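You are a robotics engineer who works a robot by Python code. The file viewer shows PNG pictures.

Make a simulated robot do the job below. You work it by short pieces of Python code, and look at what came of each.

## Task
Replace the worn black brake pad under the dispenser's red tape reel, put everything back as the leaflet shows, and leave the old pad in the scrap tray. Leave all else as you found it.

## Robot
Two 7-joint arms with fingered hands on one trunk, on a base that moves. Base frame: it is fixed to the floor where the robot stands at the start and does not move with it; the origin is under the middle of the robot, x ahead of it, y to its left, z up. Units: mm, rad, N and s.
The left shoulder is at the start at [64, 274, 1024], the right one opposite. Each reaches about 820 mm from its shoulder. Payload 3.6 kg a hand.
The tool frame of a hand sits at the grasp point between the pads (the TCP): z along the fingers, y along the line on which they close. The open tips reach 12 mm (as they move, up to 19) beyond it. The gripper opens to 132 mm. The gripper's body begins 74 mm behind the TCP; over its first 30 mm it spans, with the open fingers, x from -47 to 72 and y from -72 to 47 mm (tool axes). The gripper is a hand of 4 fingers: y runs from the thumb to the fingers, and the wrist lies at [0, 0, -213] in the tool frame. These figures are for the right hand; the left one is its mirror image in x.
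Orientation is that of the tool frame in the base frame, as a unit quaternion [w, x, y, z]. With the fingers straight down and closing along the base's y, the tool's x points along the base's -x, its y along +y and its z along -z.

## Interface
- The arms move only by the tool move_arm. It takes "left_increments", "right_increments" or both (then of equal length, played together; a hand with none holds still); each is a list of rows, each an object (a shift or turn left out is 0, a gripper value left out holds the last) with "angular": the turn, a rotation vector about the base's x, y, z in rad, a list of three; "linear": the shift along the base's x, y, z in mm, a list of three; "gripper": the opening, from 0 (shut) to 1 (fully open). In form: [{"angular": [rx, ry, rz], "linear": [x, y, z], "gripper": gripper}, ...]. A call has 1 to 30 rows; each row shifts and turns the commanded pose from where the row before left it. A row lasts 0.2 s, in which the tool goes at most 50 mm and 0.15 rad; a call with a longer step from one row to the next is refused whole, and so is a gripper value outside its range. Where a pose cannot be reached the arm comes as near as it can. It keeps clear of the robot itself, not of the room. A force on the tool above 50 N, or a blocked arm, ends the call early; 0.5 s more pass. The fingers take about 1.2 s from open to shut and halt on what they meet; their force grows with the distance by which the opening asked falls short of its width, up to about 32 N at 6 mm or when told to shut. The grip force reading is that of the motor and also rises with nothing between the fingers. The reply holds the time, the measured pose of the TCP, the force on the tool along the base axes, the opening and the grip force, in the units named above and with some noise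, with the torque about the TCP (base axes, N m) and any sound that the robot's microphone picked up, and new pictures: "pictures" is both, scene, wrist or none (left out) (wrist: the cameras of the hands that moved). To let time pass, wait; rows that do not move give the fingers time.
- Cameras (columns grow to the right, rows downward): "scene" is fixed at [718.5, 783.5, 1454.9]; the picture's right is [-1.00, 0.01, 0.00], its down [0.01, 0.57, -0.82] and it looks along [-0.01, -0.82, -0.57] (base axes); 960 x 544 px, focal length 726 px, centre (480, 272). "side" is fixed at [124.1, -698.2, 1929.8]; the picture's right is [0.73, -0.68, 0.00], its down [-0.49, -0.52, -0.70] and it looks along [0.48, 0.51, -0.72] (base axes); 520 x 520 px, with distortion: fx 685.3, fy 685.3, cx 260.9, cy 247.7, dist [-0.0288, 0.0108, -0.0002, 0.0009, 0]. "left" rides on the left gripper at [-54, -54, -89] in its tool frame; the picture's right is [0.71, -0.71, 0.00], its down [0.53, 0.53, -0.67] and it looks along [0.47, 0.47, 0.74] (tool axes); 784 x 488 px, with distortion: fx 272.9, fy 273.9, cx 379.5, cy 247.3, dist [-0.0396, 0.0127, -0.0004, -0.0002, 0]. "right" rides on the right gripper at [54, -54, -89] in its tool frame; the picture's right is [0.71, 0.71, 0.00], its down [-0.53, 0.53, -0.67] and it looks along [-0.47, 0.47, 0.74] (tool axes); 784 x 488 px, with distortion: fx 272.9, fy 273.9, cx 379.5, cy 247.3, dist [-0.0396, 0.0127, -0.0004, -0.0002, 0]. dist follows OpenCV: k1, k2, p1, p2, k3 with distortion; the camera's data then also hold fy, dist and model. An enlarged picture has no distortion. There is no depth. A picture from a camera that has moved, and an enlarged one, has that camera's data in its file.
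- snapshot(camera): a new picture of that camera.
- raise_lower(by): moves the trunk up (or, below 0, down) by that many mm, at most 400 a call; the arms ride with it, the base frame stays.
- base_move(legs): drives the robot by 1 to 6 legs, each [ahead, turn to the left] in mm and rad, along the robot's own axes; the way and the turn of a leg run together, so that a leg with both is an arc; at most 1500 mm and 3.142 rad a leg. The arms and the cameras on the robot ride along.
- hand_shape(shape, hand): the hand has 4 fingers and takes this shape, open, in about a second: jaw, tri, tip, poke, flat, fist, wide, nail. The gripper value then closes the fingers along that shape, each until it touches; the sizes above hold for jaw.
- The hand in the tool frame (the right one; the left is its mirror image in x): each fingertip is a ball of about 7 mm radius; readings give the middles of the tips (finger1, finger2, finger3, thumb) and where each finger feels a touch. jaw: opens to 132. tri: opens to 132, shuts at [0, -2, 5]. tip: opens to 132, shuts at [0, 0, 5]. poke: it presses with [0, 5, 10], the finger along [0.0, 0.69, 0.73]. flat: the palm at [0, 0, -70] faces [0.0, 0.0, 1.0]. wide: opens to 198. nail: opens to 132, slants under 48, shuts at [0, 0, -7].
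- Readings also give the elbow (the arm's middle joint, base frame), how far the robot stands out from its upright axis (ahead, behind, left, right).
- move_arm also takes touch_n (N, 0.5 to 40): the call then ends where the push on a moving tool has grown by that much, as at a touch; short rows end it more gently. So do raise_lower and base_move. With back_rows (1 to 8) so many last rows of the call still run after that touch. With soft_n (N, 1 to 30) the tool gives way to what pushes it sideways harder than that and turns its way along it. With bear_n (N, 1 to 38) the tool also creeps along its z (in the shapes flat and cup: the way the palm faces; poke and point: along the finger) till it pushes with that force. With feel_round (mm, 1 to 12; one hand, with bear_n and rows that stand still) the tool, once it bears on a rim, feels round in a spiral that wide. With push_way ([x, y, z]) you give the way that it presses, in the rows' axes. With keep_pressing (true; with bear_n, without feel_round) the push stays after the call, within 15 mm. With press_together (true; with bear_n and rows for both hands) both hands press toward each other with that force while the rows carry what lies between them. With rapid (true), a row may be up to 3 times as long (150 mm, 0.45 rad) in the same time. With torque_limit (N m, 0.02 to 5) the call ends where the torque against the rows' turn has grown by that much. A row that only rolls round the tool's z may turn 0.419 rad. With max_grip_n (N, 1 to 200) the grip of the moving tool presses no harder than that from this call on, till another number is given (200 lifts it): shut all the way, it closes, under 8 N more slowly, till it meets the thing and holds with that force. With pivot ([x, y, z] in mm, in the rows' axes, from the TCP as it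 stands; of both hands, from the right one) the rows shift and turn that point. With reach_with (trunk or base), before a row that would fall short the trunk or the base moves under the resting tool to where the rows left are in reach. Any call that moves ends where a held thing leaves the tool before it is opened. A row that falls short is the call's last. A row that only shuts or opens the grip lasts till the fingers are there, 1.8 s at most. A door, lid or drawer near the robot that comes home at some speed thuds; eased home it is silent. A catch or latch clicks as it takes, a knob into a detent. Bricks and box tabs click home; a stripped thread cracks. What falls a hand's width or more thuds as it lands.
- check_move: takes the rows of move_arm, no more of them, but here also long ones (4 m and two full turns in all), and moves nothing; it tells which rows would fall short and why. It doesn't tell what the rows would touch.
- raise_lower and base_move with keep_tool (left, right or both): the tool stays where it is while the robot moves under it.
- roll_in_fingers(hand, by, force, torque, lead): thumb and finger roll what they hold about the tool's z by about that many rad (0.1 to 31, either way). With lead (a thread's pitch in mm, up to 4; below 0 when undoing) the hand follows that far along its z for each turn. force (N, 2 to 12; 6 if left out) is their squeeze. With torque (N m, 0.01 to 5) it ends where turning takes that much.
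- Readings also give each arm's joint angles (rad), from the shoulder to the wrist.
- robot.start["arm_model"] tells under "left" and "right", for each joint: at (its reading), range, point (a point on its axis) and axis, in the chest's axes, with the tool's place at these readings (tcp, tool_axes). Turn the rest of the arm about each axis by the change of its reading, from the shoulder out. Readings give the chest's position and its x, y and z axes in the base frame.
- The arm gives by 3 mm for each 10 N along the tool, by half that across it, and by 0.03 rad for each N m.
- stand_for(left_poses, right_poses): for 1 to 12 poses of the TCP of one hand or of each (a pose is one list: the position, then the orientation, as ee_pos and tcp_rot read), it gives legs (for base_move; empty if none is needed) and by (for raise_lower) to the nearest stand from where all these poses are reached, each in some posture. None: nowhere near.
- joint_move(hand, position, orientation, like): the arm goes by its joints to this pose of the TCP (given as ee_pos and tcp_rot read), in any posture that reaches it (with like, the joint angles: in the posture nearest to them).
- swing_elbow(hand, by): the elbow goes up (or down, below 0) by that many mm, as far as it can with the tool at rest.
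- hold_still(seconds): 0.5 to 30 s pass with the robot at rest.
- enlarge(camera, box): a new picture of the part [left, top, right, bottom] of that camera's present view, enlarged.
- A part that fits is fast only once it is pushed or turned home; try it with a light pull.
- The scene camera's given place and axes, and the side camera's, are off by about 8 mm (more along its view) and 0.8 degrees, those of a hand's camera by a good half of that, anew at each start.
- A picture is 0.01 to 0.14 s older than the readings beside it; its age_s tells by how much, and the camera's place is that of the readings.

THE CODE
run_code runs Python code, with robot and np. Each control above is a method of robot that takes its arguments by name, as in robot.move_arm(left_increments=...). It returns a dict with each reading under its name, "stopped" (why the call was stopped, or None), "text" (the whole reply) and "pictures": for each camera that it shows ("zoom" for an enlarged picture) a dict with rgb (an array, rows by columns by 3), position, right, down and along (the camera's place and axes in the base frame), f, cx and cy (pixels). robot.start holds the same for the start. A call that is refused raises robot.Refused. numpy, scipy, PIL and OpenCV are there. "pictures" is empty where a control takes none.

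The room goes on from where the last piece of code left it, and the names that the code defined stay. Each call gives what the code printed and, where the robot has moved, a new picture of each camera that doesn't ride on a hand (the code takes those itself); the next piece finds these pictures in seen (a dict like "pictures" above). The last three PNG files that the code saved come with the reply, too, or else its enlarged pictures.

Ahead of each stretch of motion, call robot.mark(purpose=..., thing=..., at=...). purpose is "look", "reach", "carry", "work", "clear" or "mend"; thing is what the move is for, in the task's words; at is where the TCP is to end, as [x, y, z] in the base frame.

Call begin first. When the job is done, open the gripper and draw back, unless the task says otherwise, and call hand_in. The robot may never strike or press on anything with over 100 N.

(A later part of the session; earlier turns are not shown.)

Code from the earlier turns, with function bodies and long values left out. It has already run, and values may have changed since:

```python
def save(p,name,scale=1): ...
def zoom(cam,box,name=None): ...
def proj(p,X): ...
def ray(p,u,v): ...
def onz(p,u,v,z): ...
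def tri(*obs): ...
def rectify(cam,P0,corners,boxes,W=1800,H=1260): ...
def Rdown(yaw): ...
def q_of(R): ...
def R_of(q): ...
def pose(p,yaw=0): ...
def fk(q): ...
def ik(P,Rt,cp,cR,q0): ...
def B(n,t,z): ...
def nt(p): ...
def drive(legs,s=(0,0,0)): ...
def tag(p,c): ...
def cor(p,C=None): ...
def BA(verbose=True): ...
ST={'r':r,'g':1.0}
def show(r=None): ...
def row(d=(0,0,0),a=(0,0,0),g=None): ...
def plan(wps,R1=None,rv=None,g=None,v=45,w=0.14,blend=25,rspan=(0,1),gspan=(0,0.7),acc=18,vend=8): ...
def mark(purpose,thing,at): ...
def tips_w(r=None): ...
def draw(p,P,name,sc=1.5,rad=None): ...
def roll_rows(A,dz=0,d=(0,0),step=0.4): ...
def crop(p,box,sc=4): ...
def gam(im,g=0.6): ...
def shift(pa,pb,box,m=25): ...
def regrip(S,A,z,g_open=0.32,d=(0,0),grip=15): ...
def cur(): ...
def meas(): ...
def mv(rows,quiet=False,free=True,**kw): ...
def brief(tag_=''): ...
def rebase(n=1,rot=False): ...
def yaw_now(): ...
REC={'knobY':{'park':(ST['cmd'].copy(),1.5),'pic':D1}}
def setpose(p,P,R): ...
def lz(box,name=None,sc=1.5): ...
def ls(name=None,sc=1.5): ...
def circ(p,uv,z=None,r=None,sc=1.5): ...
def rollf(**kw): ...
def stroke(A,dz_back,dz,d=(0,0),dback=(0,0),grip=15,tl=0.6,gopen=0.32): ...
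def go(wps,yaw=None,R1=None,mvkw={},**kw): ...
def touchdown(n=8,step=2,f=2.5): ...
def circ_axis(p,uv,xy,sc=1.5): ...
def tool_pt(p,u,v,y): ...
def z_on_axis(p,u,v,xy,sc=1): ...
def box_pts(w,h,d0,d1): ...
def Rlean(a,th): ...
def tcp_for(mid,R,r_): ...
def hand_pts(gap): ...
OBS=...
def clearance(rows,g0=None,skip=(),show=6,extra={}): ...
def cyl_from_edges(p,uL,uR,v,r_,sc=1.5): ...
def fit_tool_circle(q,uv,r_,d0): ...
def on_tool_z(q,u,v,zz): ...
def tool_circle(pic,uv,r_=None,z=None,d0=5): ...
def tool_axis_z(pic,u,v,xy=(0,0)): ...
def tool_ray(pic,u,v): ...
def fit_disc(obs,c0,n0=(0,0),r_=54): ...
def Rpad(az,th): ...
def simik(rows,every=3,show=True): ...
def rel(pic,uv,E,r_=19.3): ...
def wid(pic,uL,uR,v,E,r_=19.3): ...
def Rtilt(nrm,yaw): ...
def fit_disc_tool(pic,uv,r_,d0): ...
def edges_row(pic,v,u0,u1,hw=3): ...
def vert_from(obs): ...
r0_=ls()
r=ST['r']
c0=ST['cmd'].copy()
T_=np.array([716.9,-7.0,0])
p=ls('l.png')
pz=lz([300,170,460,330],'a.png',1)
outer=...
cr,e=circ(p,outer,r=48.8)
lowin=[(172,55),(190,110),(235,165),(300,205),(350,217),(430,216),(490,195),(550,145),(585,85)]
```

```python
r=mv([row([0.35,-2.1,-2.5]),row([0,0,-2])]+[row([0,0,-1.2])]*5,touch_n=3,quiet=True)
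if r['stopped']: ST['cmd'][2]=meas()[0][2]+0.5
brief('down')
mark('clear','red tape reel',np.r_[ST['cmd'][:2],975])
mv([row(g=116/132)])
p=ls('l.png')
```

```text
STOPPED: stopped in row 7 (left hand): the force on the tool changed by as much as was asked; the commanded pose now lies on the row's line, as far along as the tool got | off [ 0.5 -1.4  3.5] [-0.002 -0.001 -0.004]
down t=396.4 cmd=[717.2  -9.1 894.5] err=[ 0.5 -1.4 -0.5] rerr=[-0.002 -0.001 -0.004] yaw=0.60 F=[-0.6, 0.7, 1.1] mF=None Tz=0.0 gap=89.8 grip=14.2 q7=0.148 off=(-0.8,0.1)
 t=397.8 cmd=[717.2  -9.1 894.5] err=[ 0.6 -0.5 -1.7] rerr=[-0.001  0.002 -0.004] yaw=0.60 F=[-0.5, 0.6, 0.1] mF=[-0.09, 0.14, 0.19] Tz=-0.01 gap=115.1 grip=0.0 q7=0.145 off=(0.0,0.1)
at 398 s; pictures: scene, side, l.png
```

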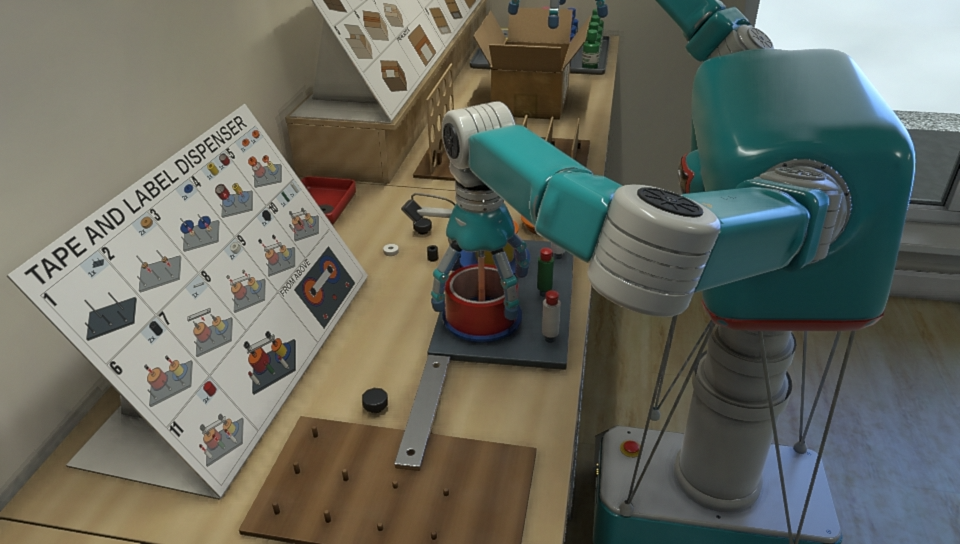

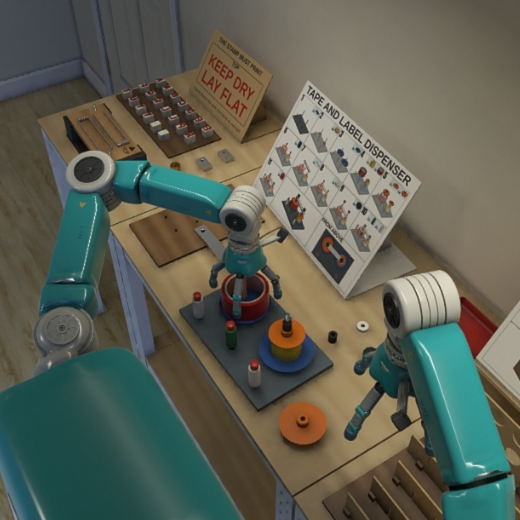

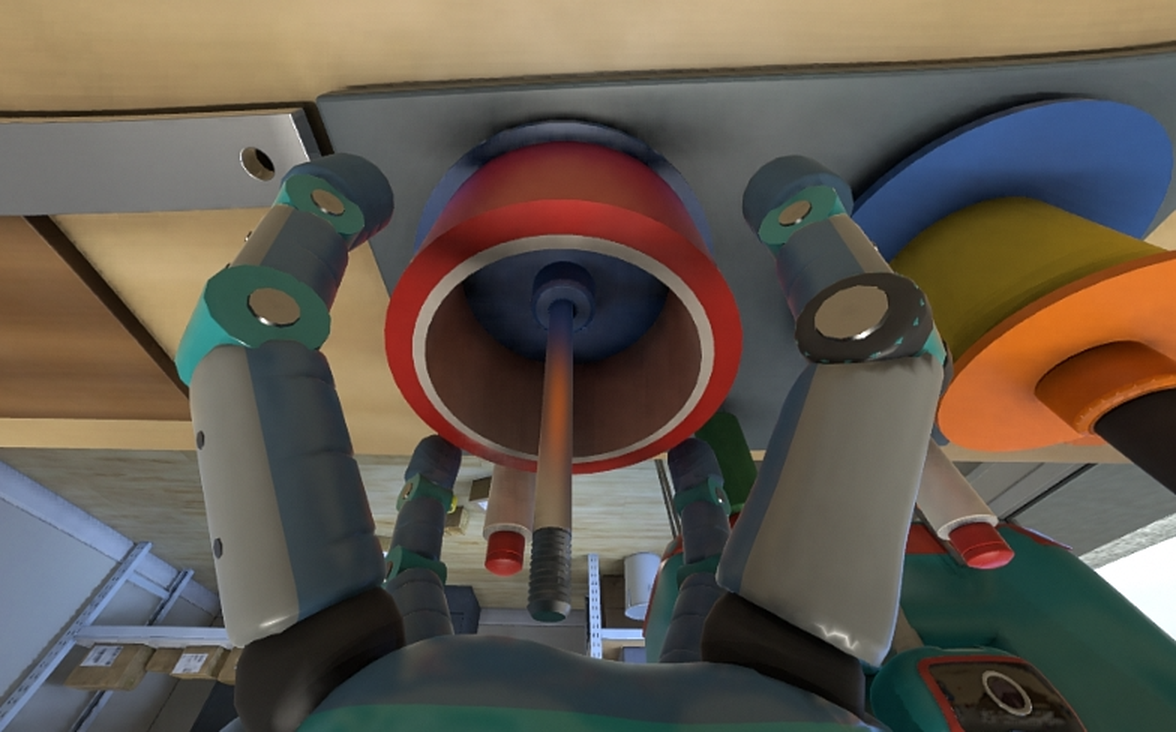

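```python
c0=ST['cmd'].copy(); PC=np.array([606.5,-282.0,0])
mark('reach','orange cap',PC+[0,0,851])
rows=plan([np.r_[c0[:2],990],PC+[8,25,990],PC+[0,0,876]],g=38/132,v=44,acc=16,vend=6,blend=[22,45],gspan=(0.25,0.5))
clearance(rows,g0=116/132,skip=('table','reel','cap','caphub'),show=4)
mv(rows)
p=ls('l.png'); pz=lz([320,150,440,290],'a.png',1)
```

```text
[('spindleR', (11.5, 'palm', 0)), ('rollG', (19.6, 'f3', 0)), ('spindleY', (21.9, 'th', 6)), ('rollW1', (31.8, 'f2', 0))]
 t=401.0 cmd=[ 606.5 -282.   876. ] err=[-1.3 -0.9 -2.7] rerr=[-0.001  0.002 -0.004] yaw=0.60 F=[-0.9, 0.9, 0.5] mF=None Tz=0.02 gap=36.8 grip=0.1 q7=0.831 off=(-0.4,0.3)
at 401 s; pictures: scene, side, l.png, a.png
```

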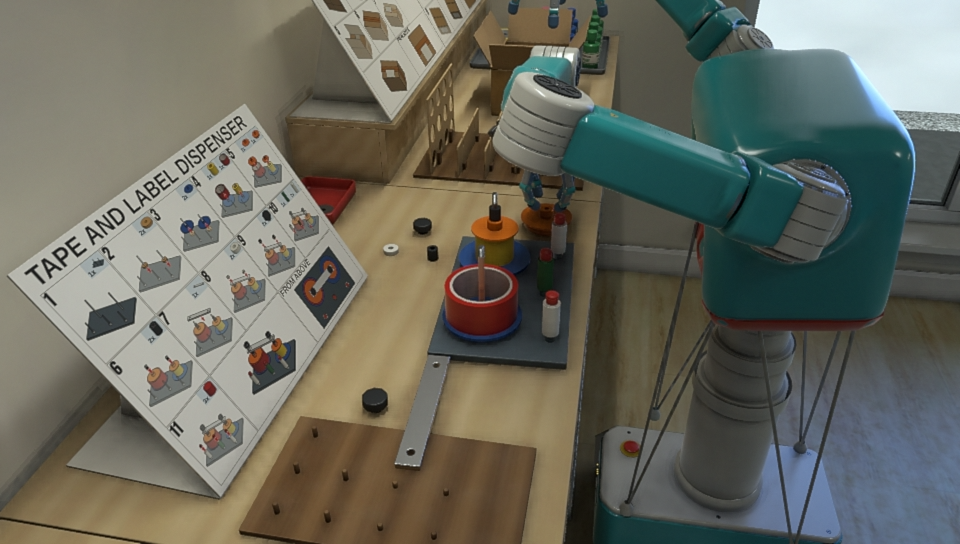

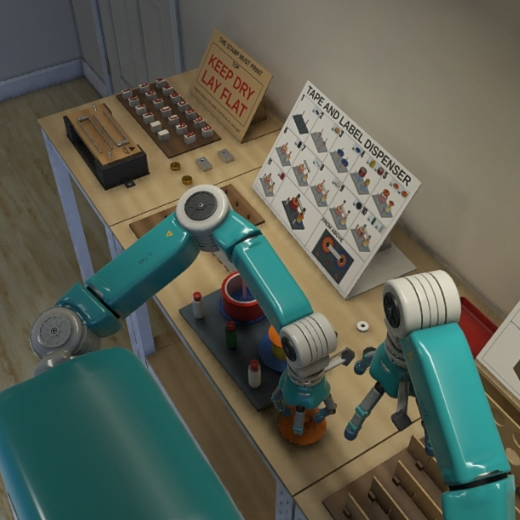

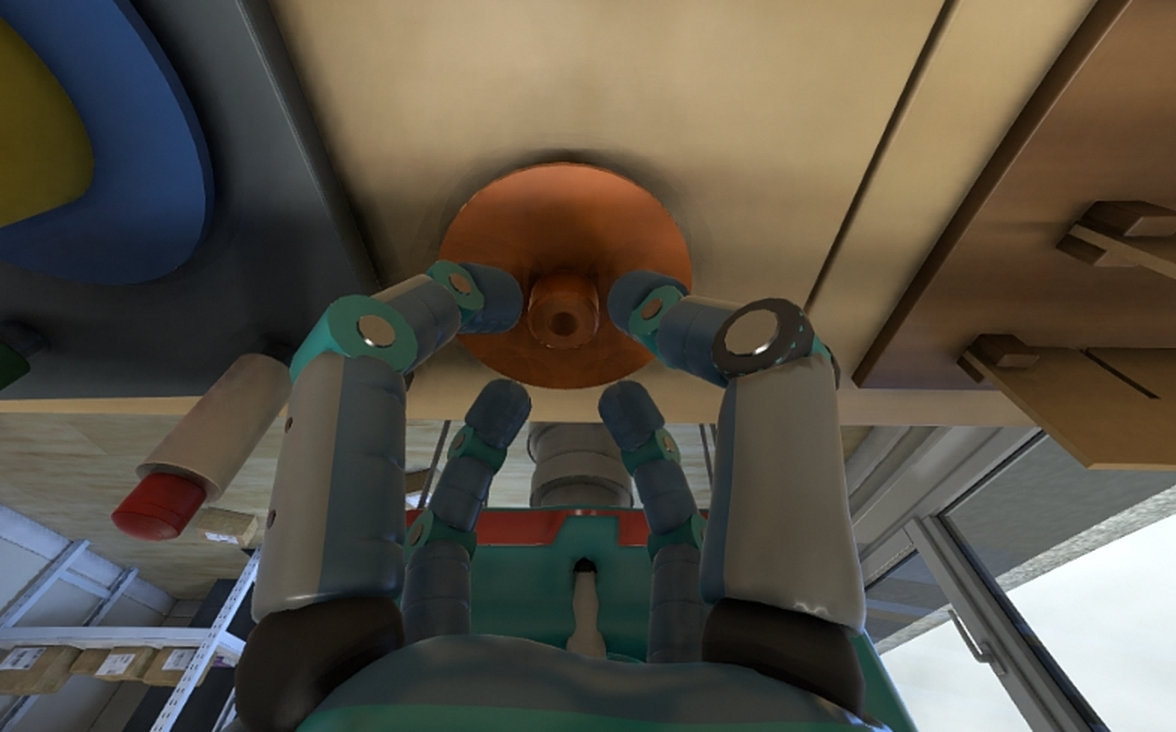

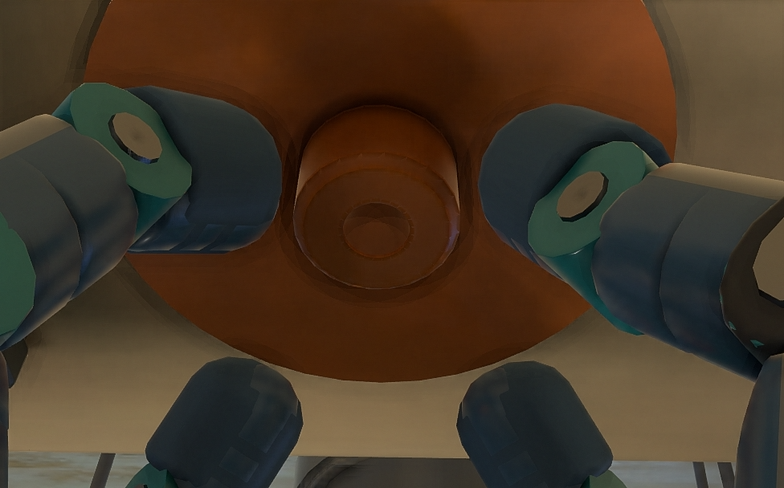

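```python
base=[(299,168),(312,138),(340,113),(378,104),(415,112),(443,136),(457,168)]
print('base',tool_circle(pz,base,r_=11.25,d0=35))
rim=np.array([(441,245),(460,207),(500,176),(565,163),(630,179),(672,215),(691,262),(470,352),(520,381),(565,388),(610,382)])/1.5
for z_ in (32,34,36): print('rim',z_,tool_circle(p,rim,z=z_))
for z_ in (18,20,22): print('hole',z_,tool_circle(pz,[(344,230),(377,203),(411,230),(377,257)],z=z_))
pk=REC['cap']['pic_off']; print('ref rim',[tool_circle(pk,[(42,290),(100,335),(135,362),(300,427),(380,434),(470,428),(620,375),(688,325)],z=z_) for z_ in (9.5,10.5,11.5)])
```

```text
base (array([-3.49, -2.18, 28.12,  0.  ]), np.float64(0.21))
rim 32 (array([-2.46, -0.92, -0.  , 43.28]), np.float64(0.3))
rim 34 (array([-1.6, -0. , -0. , 44. ]), np.float64(0.31))
rim 36 (array([-0.75,  0.92,  0.  , 44.71]), np.float64(0.31))
hole 18 (array([-1.81, -0.55,  0.  ,  4.56]), np.float64(0.04))
hole 20 (array([-0.83,  0.5 ,  0.  ,  4.64]), np.float64(0.04))
hole 22 (array([ 0.15,  1.54, -0.  ,  4.73]), np.float64(0.04))
ref rim [(array([ 3.100e-01,  4.000e-02, -0.000e+00,  4.113e+01]), np.float64(0.62)), (array([ 0.86,  0.62, -0.  , 41.55]), np.float64(0.63)), (array([ 1.42,  1.19,  0.  , 41.97]), np.float64(0.64))]
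at 401 s; pictures: none, as the robot has not moved
```

```python
d=ST['R'].apply([-2.1,-0.8,0])
go([ST['cmd']+d+[0,0,-8],ST['cmd']+d+[0,0,-20.6]],v=9,acc=6,vend=3,g=31/132,gspan=(0,0.3),blend=3)
print(ST['r'].get('left_touch'))
r=mv([row([0,0,-0.6],g=0.0),row(),row(),row()],max_grip_n=8); print(r.get('left_touch'),r['left_fingertips'])
pz=lz([320,205,440,315],'a.png',1); c_ref0=pz; print(pz['f'])
```

```text
t=402.1 cmd=[ 608.7 -281.5  855.4] err=[ 0.6 -2.3 -2.7] rerr=[-0.002 -0.001 -0.004] yaw=0.60 F=[1.2, 0.3, -1.0] mF=None Tz=-0.01 gap=30.9 grip=0.0 q7=0.833 off=(0.0,-0.1)
None
 t=403.8 cmd=[ 608.7 -281.5  854.8] err=[ 1.1 -1.2 -3.1] rerr=[-0.001  0.002 -0.004] yaw=0.60 F=[-0.6, 0.0, -0.1] mF=[0.28, -0.52, -0.39] Tz=-0.02 gap=19.6 grip=8.1 q7=0.831 off=(-0.3,0.2)
[[-11.8, 0.9, 5.0], [1.1, 12.4, 4.3], [11.4, -1.2, 5.1], [-1.4, -10.5, 4.5]] [[-15.6, 0.2, 5.0], [-0.1, 15.8, 4.7], [15.0, -0.1, 5.1], [-0.1, -15.5, 4.6]]
1210.9
at 404 s; pictures: scene, side, a.png
```

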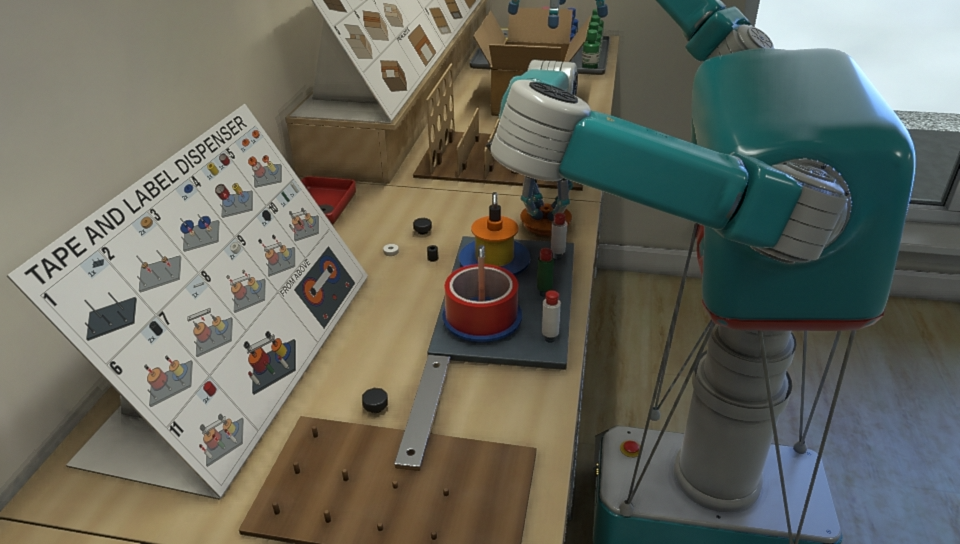

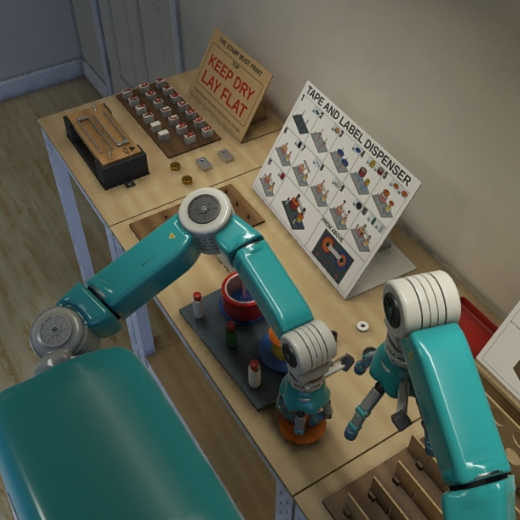

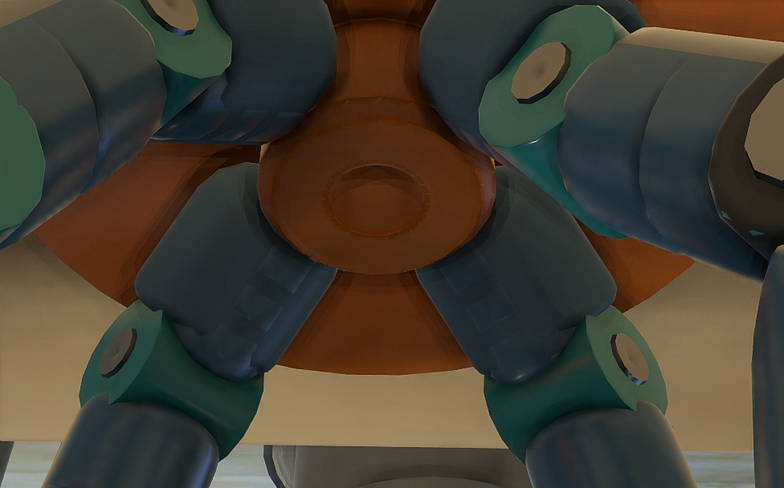

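```python
print(tool_axis_z(pz,377,200))
mark('carry','orange cap',[717.0,-7.8,912.5])
c0=ST['cmd'].copy()
go([c0+[0,0,30]],v=14,acc=7,vend=10)
c_ref1=lz([320,205,440,315],None,1); s=shift(c_ref0,c_ref1,(258,110,496,280),m=25); print('creep',s,ST['r'].get('left_touch'))
if np.hypot(*s[:2])<6 and not ST['r']['stopped']:
    T_=np.array([717.0,-7.5,0])
    go([np.r_[c0[:2],1008],T_+[0,0,1008],T_+[0,0,998]],v=38,acc=13,vend=4,blend=[45,10])
    c_ref2=lz([320,205,440,315],None,1); print('creep',shift(c_ref1,c_ref2,(258,110,496,280),m=25))
    p=ls('l.png'); z1=zoom('scene',[440,185,530,285],'z1.png'); z2=zoom('side',[205,220,285,310],'z2.png')
```

```text
[-0.13  0.13 -4.18]
 t=405.1 cmd=[ 608.7 -281.5  884.8] err=[ 1.9 -1.8 -3.1] rerr=[-0.003  0.001 -0.004] yaw=0.60 F=[-0.4, 0.4, 0.3] mF=None Tz=0.02 gap=19.6 grip=8.0 q7=0.812 off=(-0.3,0.2)
creep (0.03, -0.02, 0.8) [[-11.5, 0.6, 5.5], [1.0, 11.3, 4.7], [11.0, -1.3, 4.9], [-1.3, -10.4, 5.1]]
 t=408.3 cmd=[717.   -7.5 998. ] err=[ 0.8 -0.9 -2.4] rerr=[-0.003  0.001 -0.004] yaw=0.60 F=[0.1, -0.5, 0.0] mF=None Tz=0.0 gap=18.4 grip=7.9 q7=0.108 off=(-0.3,0.2)
creep (0.07, -2.37, 0.84)
at 408 s; pictures: scene, side, l.png, z1.png, z2.png
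```

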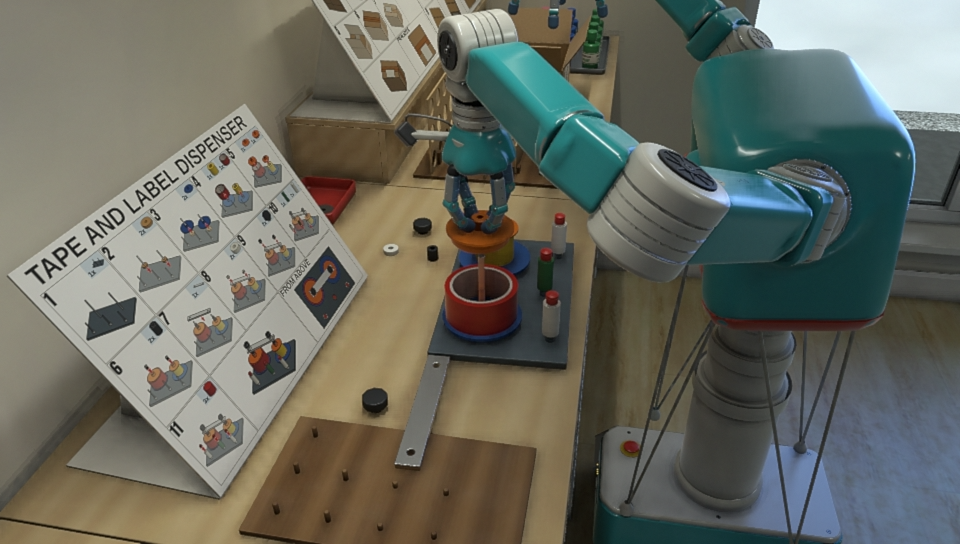

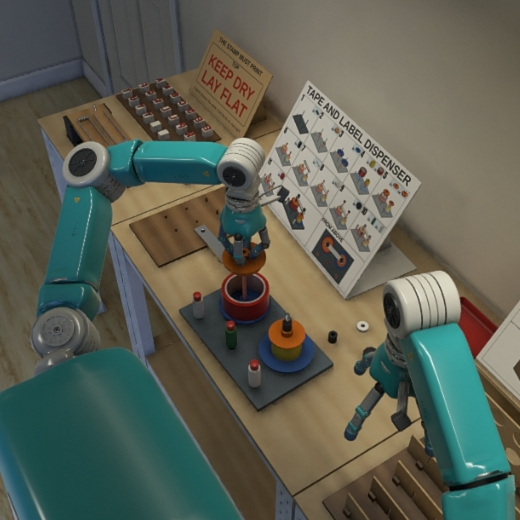

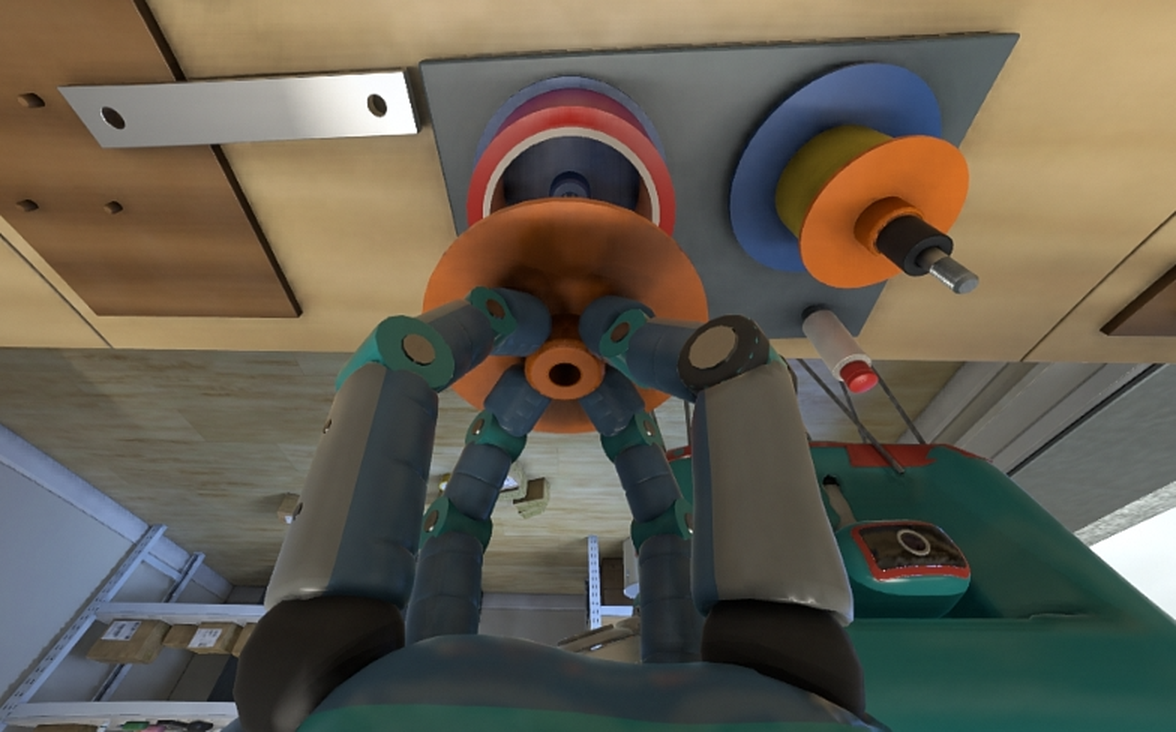

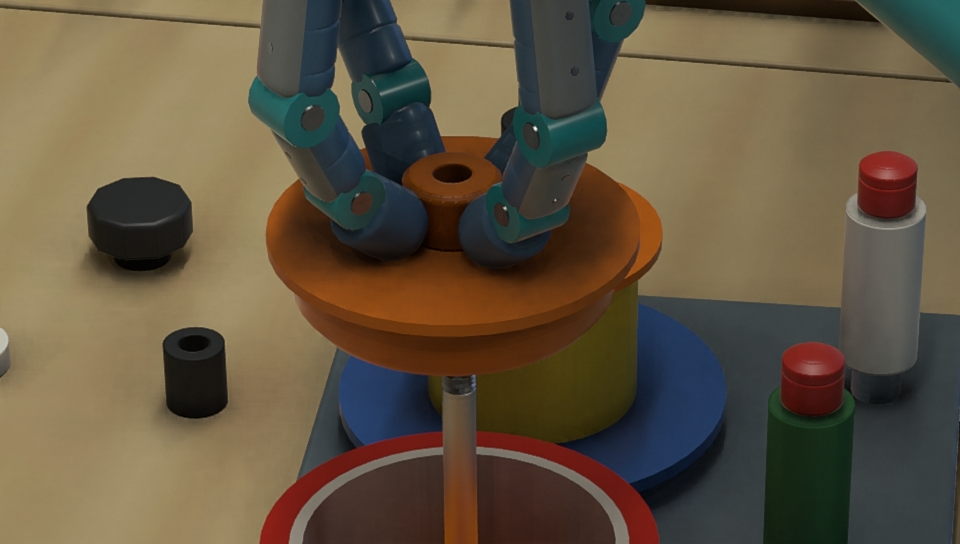

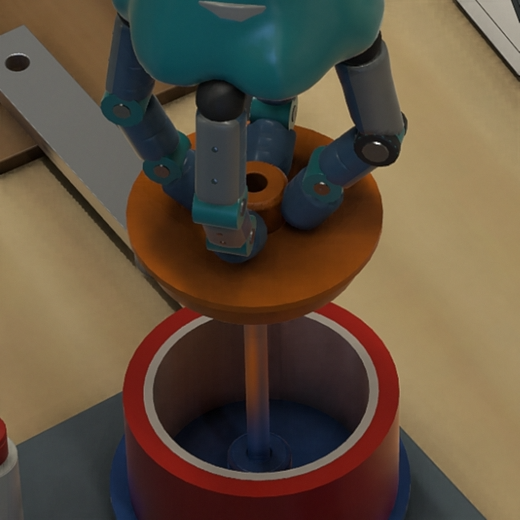

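```python
z1c=cor(tag(z1,'scene')); z2c=cor(tag(z2,'side')); O=[]
for v in (402,420,480,520): e=edges_row(z1,v,430,490); print(v,e); O.append((z1c,e.mean(),v))
for v in (335,360,385): e=edges_row(z2,v,237,277); print(v,e); O.append((z2c,e.mean(),v))
print('spindle',vert_from(O))
obs=[(z1c,[(266,233),(275,203),(295,181),(445,137),(480,137),(600,172),(630,200),(640,230),(628,264),(590,296),(520,320),(455,326),(380,318),(315,295),(277,263)]),
     (z2c,[(127,212),(133,183),(312,131),(372,178),(383,212),(372,250),(340,284),(300,302),(255,307),(205,299),(160,276),(135,245)])]
cf,e=fit_disc(obs,[718,-9,985],(0,0),43.2); print(cf,e)
H,e=tri((z1c,452,173),(z2c,255,182)); print('hub',H,e)
rim=np.array([(424,303),(432,268),(465,228),(510,206),(565,199),(625,207),(670,236),(698,272),(707,308),(460,398),(535,431),(565,434),(595,431),(665,402)])/1.5
print('in hand',fit_disc_tool(p,rim,43.2,10))
pb=lz([340,90,420,150],'b.png',1)
```

```text
402 [442.  475.7]
420 [441.8 475.7]
480 [443.3 476.4]
520 [443.7 476.7]
335 [243.6 266.6]
360 [244.5 267.4]
385 [245.2 268. ]
spindle (array([719.56,  -7.65]), array([ 0.05, -0.04,  0.02, -0.03, -0.01,  0.02, -0.01]))
[ 7.20261e+02 -8.52200e+00  9.85236e+02  0.00000e+00 -1.30000e-02] 0.99
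hub [720.4  -8.9 999.4] [0.1, 0.1]
in hand (array([-5.0000e-01,  1.0500e-01,  1.0388e+01,  3.0000e-03,  1.9000e-02]), np.float64(0.67))
at 408 s; pictures: b.png
```

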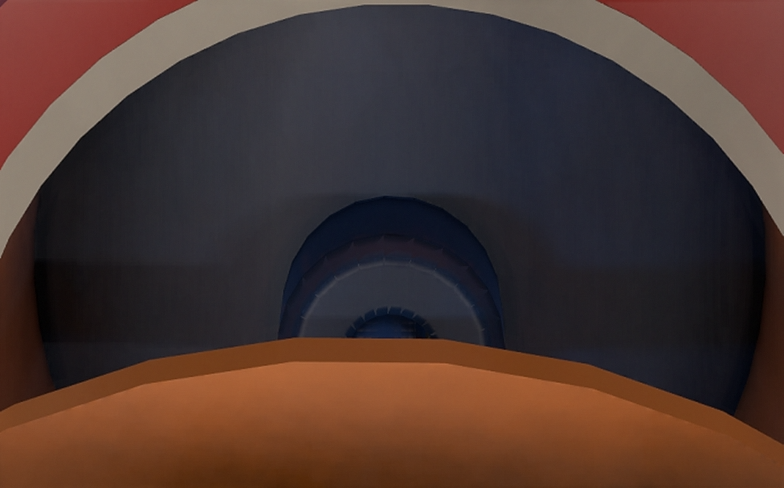

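```python
r=mv([row([-0.7,0.8,-4])]+[row([0,0,-5])]*4,touch_n=3)
if not r['stopped']:
    go([np.r_[ST['cmd'][:2],925]],v=14,acc=8,vend=6)
    pz=lz([320,205,440,315],'a.png',1)
    r=mv([row([0,0,-3]),row([0,0,-3])]+[row([0,0,-1.5])]*6,touch_n=3,quiet=True)
    if r['stopped']: ST['cmd'][2]=meas()[0][2]+1.5
    brief('down')
p=ls('l.png'); z1=zoom('scene',[430,250,540,345],'z1.png')
```

```text
t=409.8 cmd=[716.3  -6.7 974. ] err=[ 0.3 -0.1 -4. ] rerr=[-0.     0.    -0.004] yaw=0.60 F=[0.7, -0.9, -0.1] mF=None Tz=0.01 gap=18.8 grip=8.5 q7=0.12 off=(-0.3,0.2)
 t=411.3 cmd=[716.3  -6.7 925. ] err=[ 0.5 -1.6 -2.7] rerr=[-0.001  0.002 -0.004] yaw=0.60 F=[-0.6, -0.6, -0.5] mF=None Tz=0.0 gap=18.5 grip=8.0 q7=0.136 off=(-0.3,0.2)
STOPPED: stopped in row 8 (left hand): the force on the tool changed by as much as was asked; the commanded pose now lies on the row's line, as far along as the tool got | off [ 0.6 -0.3 -0.8] [-0.     0.    -0.004]
down t=413.7 cmd=[716.3  -6.7 910.7] err=[ 0.6 -0.3 -1.5] rerr=[-0.     0.    -0.004] yaw=0.60 F=[0.0, -0.1, 2.4] mF=None Tz=0.0 gap=17.4 grip=8.2 q7=0.141 off=(-0.0,-0.0)
at 414 s; pictures: scene, side, a.png, l.png, z1.png
```

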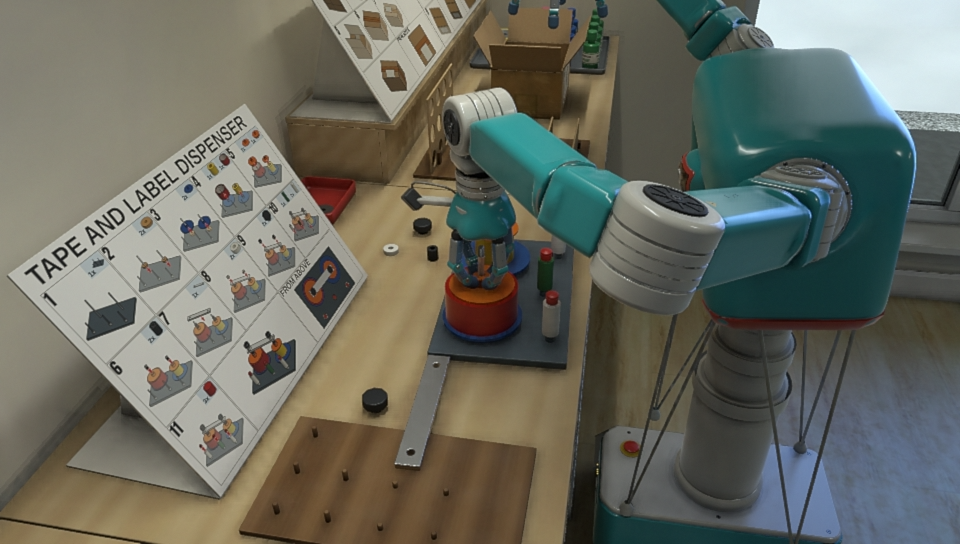

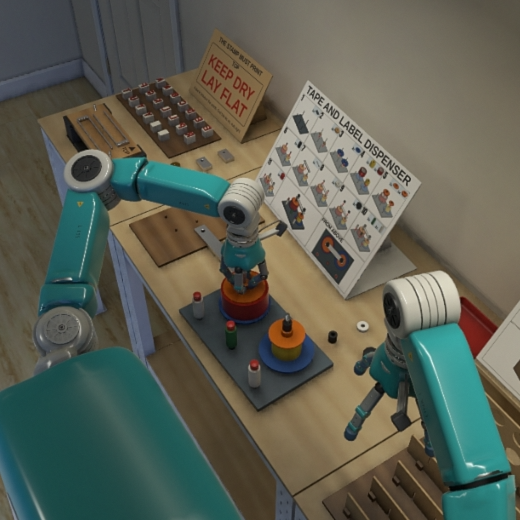

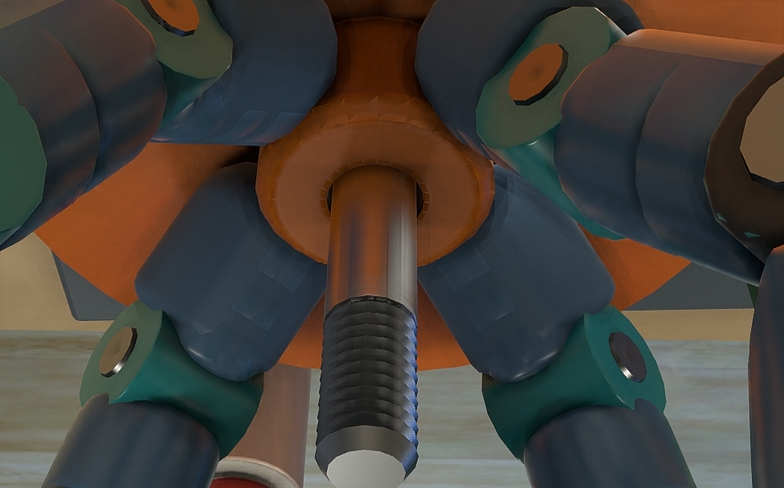

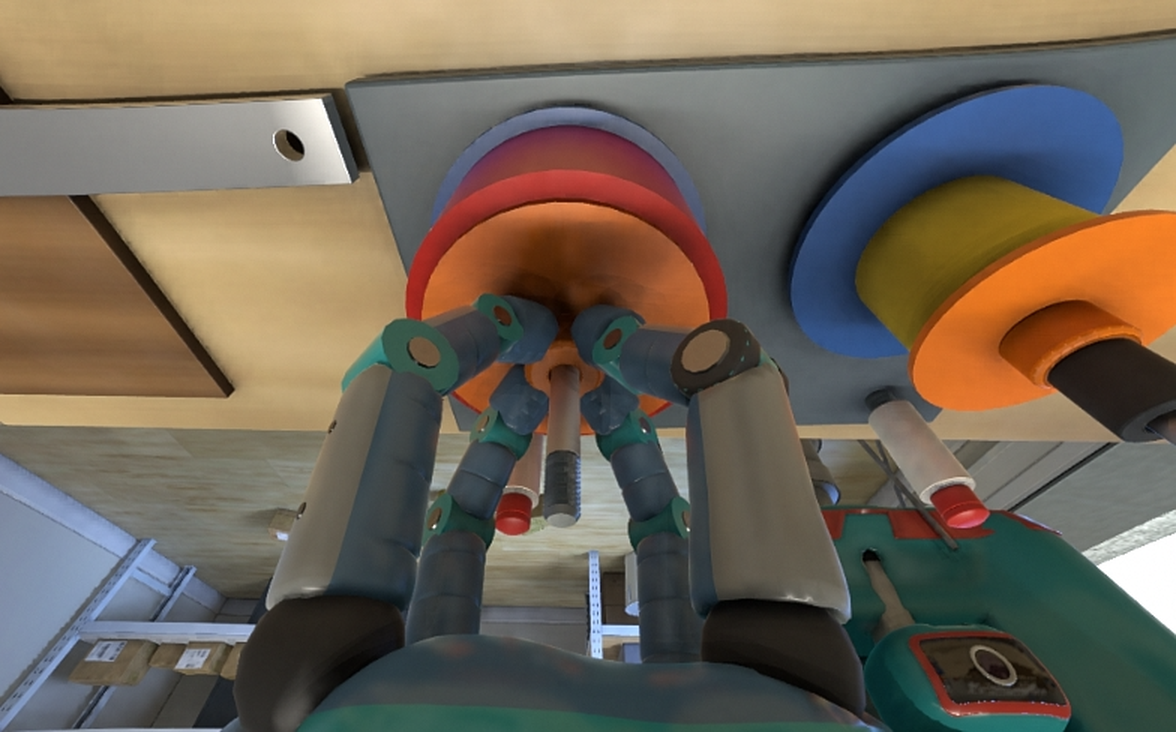

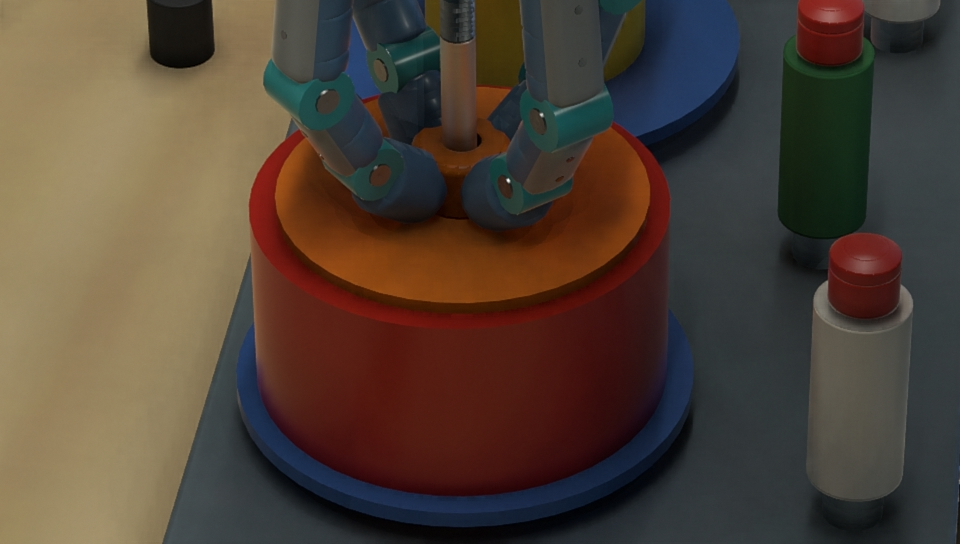

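```python
mark('clear','orange cap',np.r_[ST['cmd'][:2],975])
mv([row([0,0,1],g=33/132)],quiet=True)
c0=ST['cmd'].copy(); PS=np.array([794.3,-184.2,0]); OBS.pop('cap',None); OBS.pop('caphub',None); OBS.pop('reel',None)
OBS['reelR']=(np.array([717,-7.5,0]),49,901)
mark('reach','black spacer',PS+[0,0,840])
rows=plan([np.r_[c0[:2],985],PS+[0,10,975],PS+[0,0,866]],v=42,acc=15,vend=6,blend=[15,50])
clearance(rows,g0=33/132,skip=('table','reelR','spacer'),show=4)
mv(rows)
p=ls('l.png'); pz=lz([320,150,440,290],'a.png',1)
print(REC['spacer']['park'],REC['spacer']['off'],tool_axis_z(REC['spacer']['pic_off'],377,331))
```

```text
[('spindleR', (9.9, 'f2', 2)), ('capY', (22.0, 'f2', 10)), ('discY', (25.2, 'f2', 10)), ('knobY', (39.3, 'th', 10))]
 t=417.3 cmd=[ 794.3 -184.2  866. ] err=[-1.1 -0.3 -2.7] rerr=[-0.001  0.002 -0.004] yaw=0.60 F=[1.5, 0.5, 0.5] mF=None Tz=0.01 gap=33.2 grip=0.0 q7=0.202 off=(0.5,0.3)
(array([ 794.28468814, -185.90813373,  838.4       ]), 0.5983981633974482) (array([717.12298493,  -8.00609707, 983.        ]), 0.5983981633974482) [-0.48  0.45 -5.14]
at 417 s; pictures: scene, side, l.png, a.png
```

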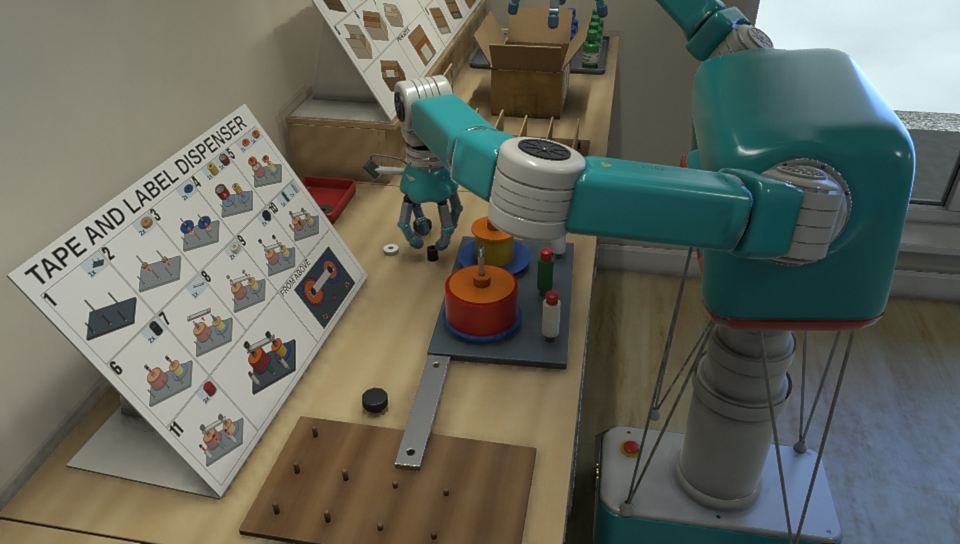

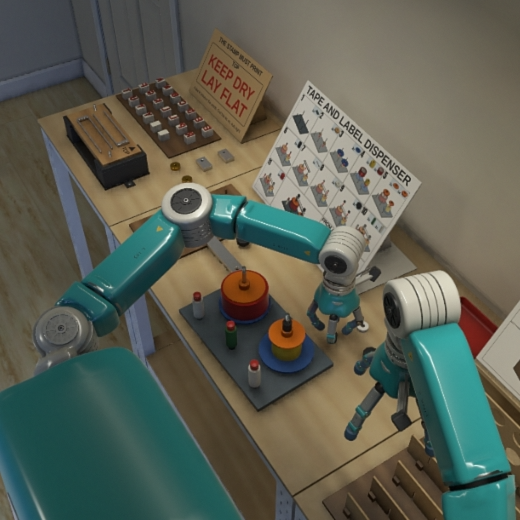

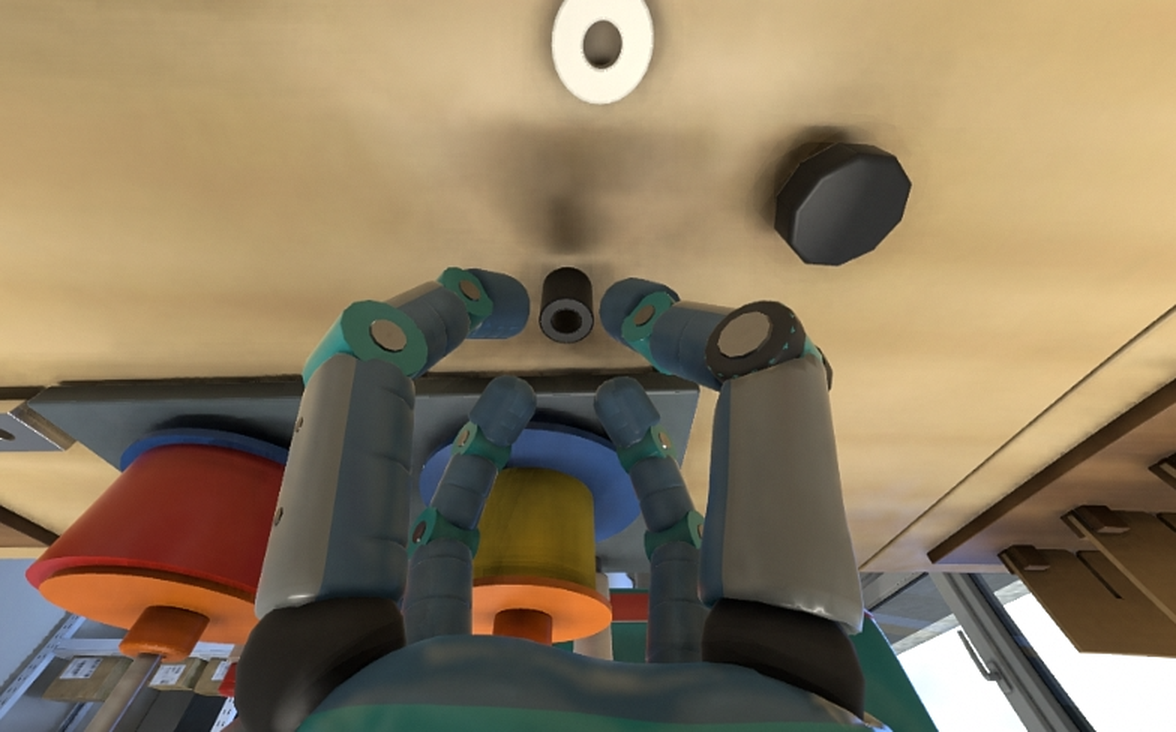

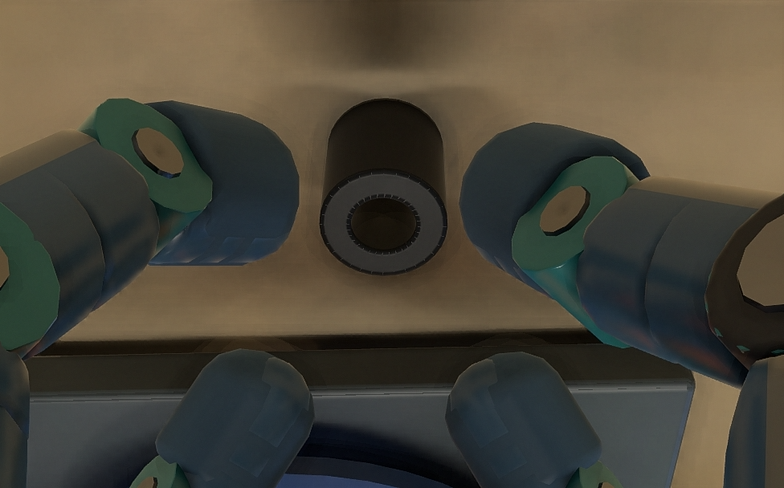

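```python
top=[(320,222),(338,185),(383,169),(428,185),(447,222),(428,260),(383,276),(338,260)]
a=tool_circle(pz,top,z=20.8); b=tool_circle(pz,top,r_=9,d0=20); print(a,b)
print('base',tool_circle(pz,[(329,142),(340,117),(360,103),(385,98),(410,103),(432,119),(443,143)],z=41.3))
wy=[(552,45),(565,85),(602,103),(638,85),(654,42),(645,5),(560,8)]
print('washerY',circ(p,wy,z=830.3+2.7),circ(p,wy,r=12))
d=ST['R'].apply([a[0][0],a[0][1],0])
go([ST['cmd']+d+[0,0,-8],ST['cmd']+d+[0,0,-26]],v=10,acc=6,vend=3,blend=3)
r=mv([row(g=0.0),row(),row()],max_grip_n=5); print(r.get('left_touch'),r['left_fingertips'])
s_ref0=lz([320,205,440,315],'a.png',1)
```

```text
(array([-0.56, -0.35,  0.  ,  8.97]), np.float64(0.13)) (array([-0.39, -0.17, 21.16,  0.  ]), np.float64(0.13))
base (array([-0.26, -0.2 , -0.  ,  8.96]), np.float64(0.05))
washerY (array([ 862.78, -205.67,  833.  ,   11.92]), 0.23) (array([ 862.73, -205.71,  832.17,   12.  ]), 0.23)
 t=418.3 cmd=[ 795.  -184.2  840. ] err=[ 0.9 -0.1 -1.8] rerr=[-0.003  0.001 -0.004] yaw=0.60 F=[-0.5, -0.3, 0.6] mF=None Tz=0.02 gap=33.2 grip=0.0 q7=0.204 off=(0.5,0.3)
 t=420.1 cmd=[ 795.  -184.2  840. ] err=[ 0.7 -0.  -1.9] rerr=[-0.001  0.002 -0.004] yaw=0.60 F=[1.0, -0.7, 0.3] mF=[0.03, -0.12, 0.0] Tz=0.03 gap=12.9 grip=5.1 q7=0.206 off=(1.0,0.3)
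[[-7.5, 0.9, 5.6], [0.7, 7.4, 4.6], [8.4, -1.2, 5.2], [-1.5, -8.0, 5.1]] [[-12.1, -0.2, 6.6], [0.1, 13.0, 5.3], [14.1, 0.3, 5.2], [0.8, -12.4, 5.0]]
at 420 s; pictures: scene, side, a.png
```

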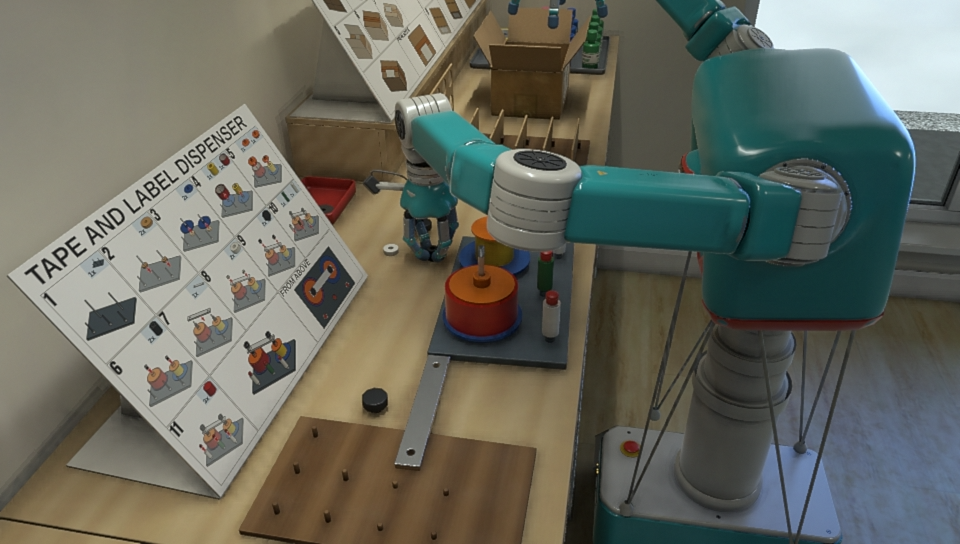

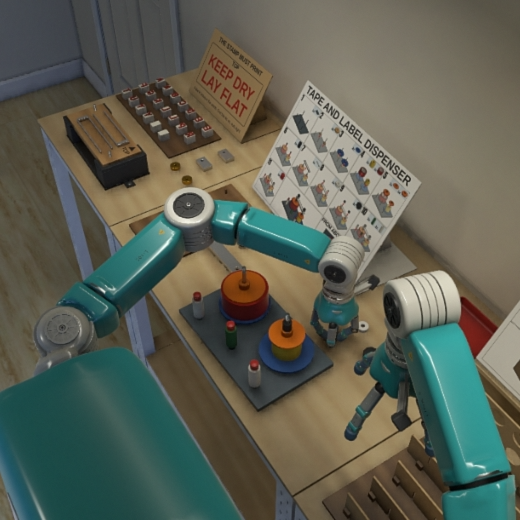

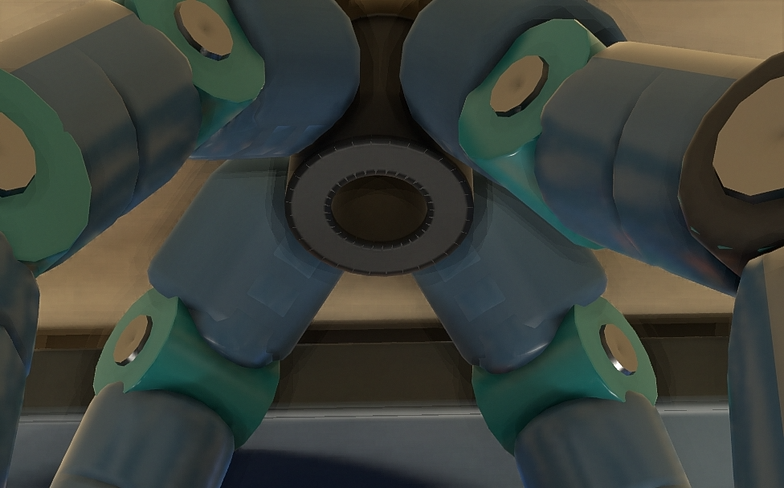

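```python
mark('carry','black spacer',[716.5,-6.5,930])
c0=ST['cmd'].copy(); T_=np.array([716.5,-6.5,0])
go([np.r_[c0[:2],994],T_+[0,0,994],T_+[0,0,983]],v=36,acc=11,vend=4,blend=[70,9])
s_ref1=lz([320,205,440,315],None,1); print('creep',shift(s_ref0,s_ref1,(280,130,480,282),m=25),ST['r'].get('left_touch'))
pz=lz([330,130,430,280],'a.png',1); z1=zoom('scene',[450,200,514,280],'z1.png'); z2=zoom('side',[215,235,275,295],'z2.png')
```

```text
t=423.2 cmd=[716.5  -6.5 983. ] err=[ 0.7 -1.6 -1.8] rerr=[-0.003  0.001 -0.004] yaw=0.60 F=[0.2, 0.1, 0.6] mF=None Tz=0.02 gap=12.9 grip=4.8 q7=0.119 off=(1.0,0.3)
creep (0.12, 0.23, 0.88) [[-7.7, 0.1, 6.7], [0.2, 8.0, 4.7], [8.7, 0.5, 5.4], [0.1, -9.3, 5.0]]
at 423 s; pictures: scene, side, a.png, z1.png, z2.png
```

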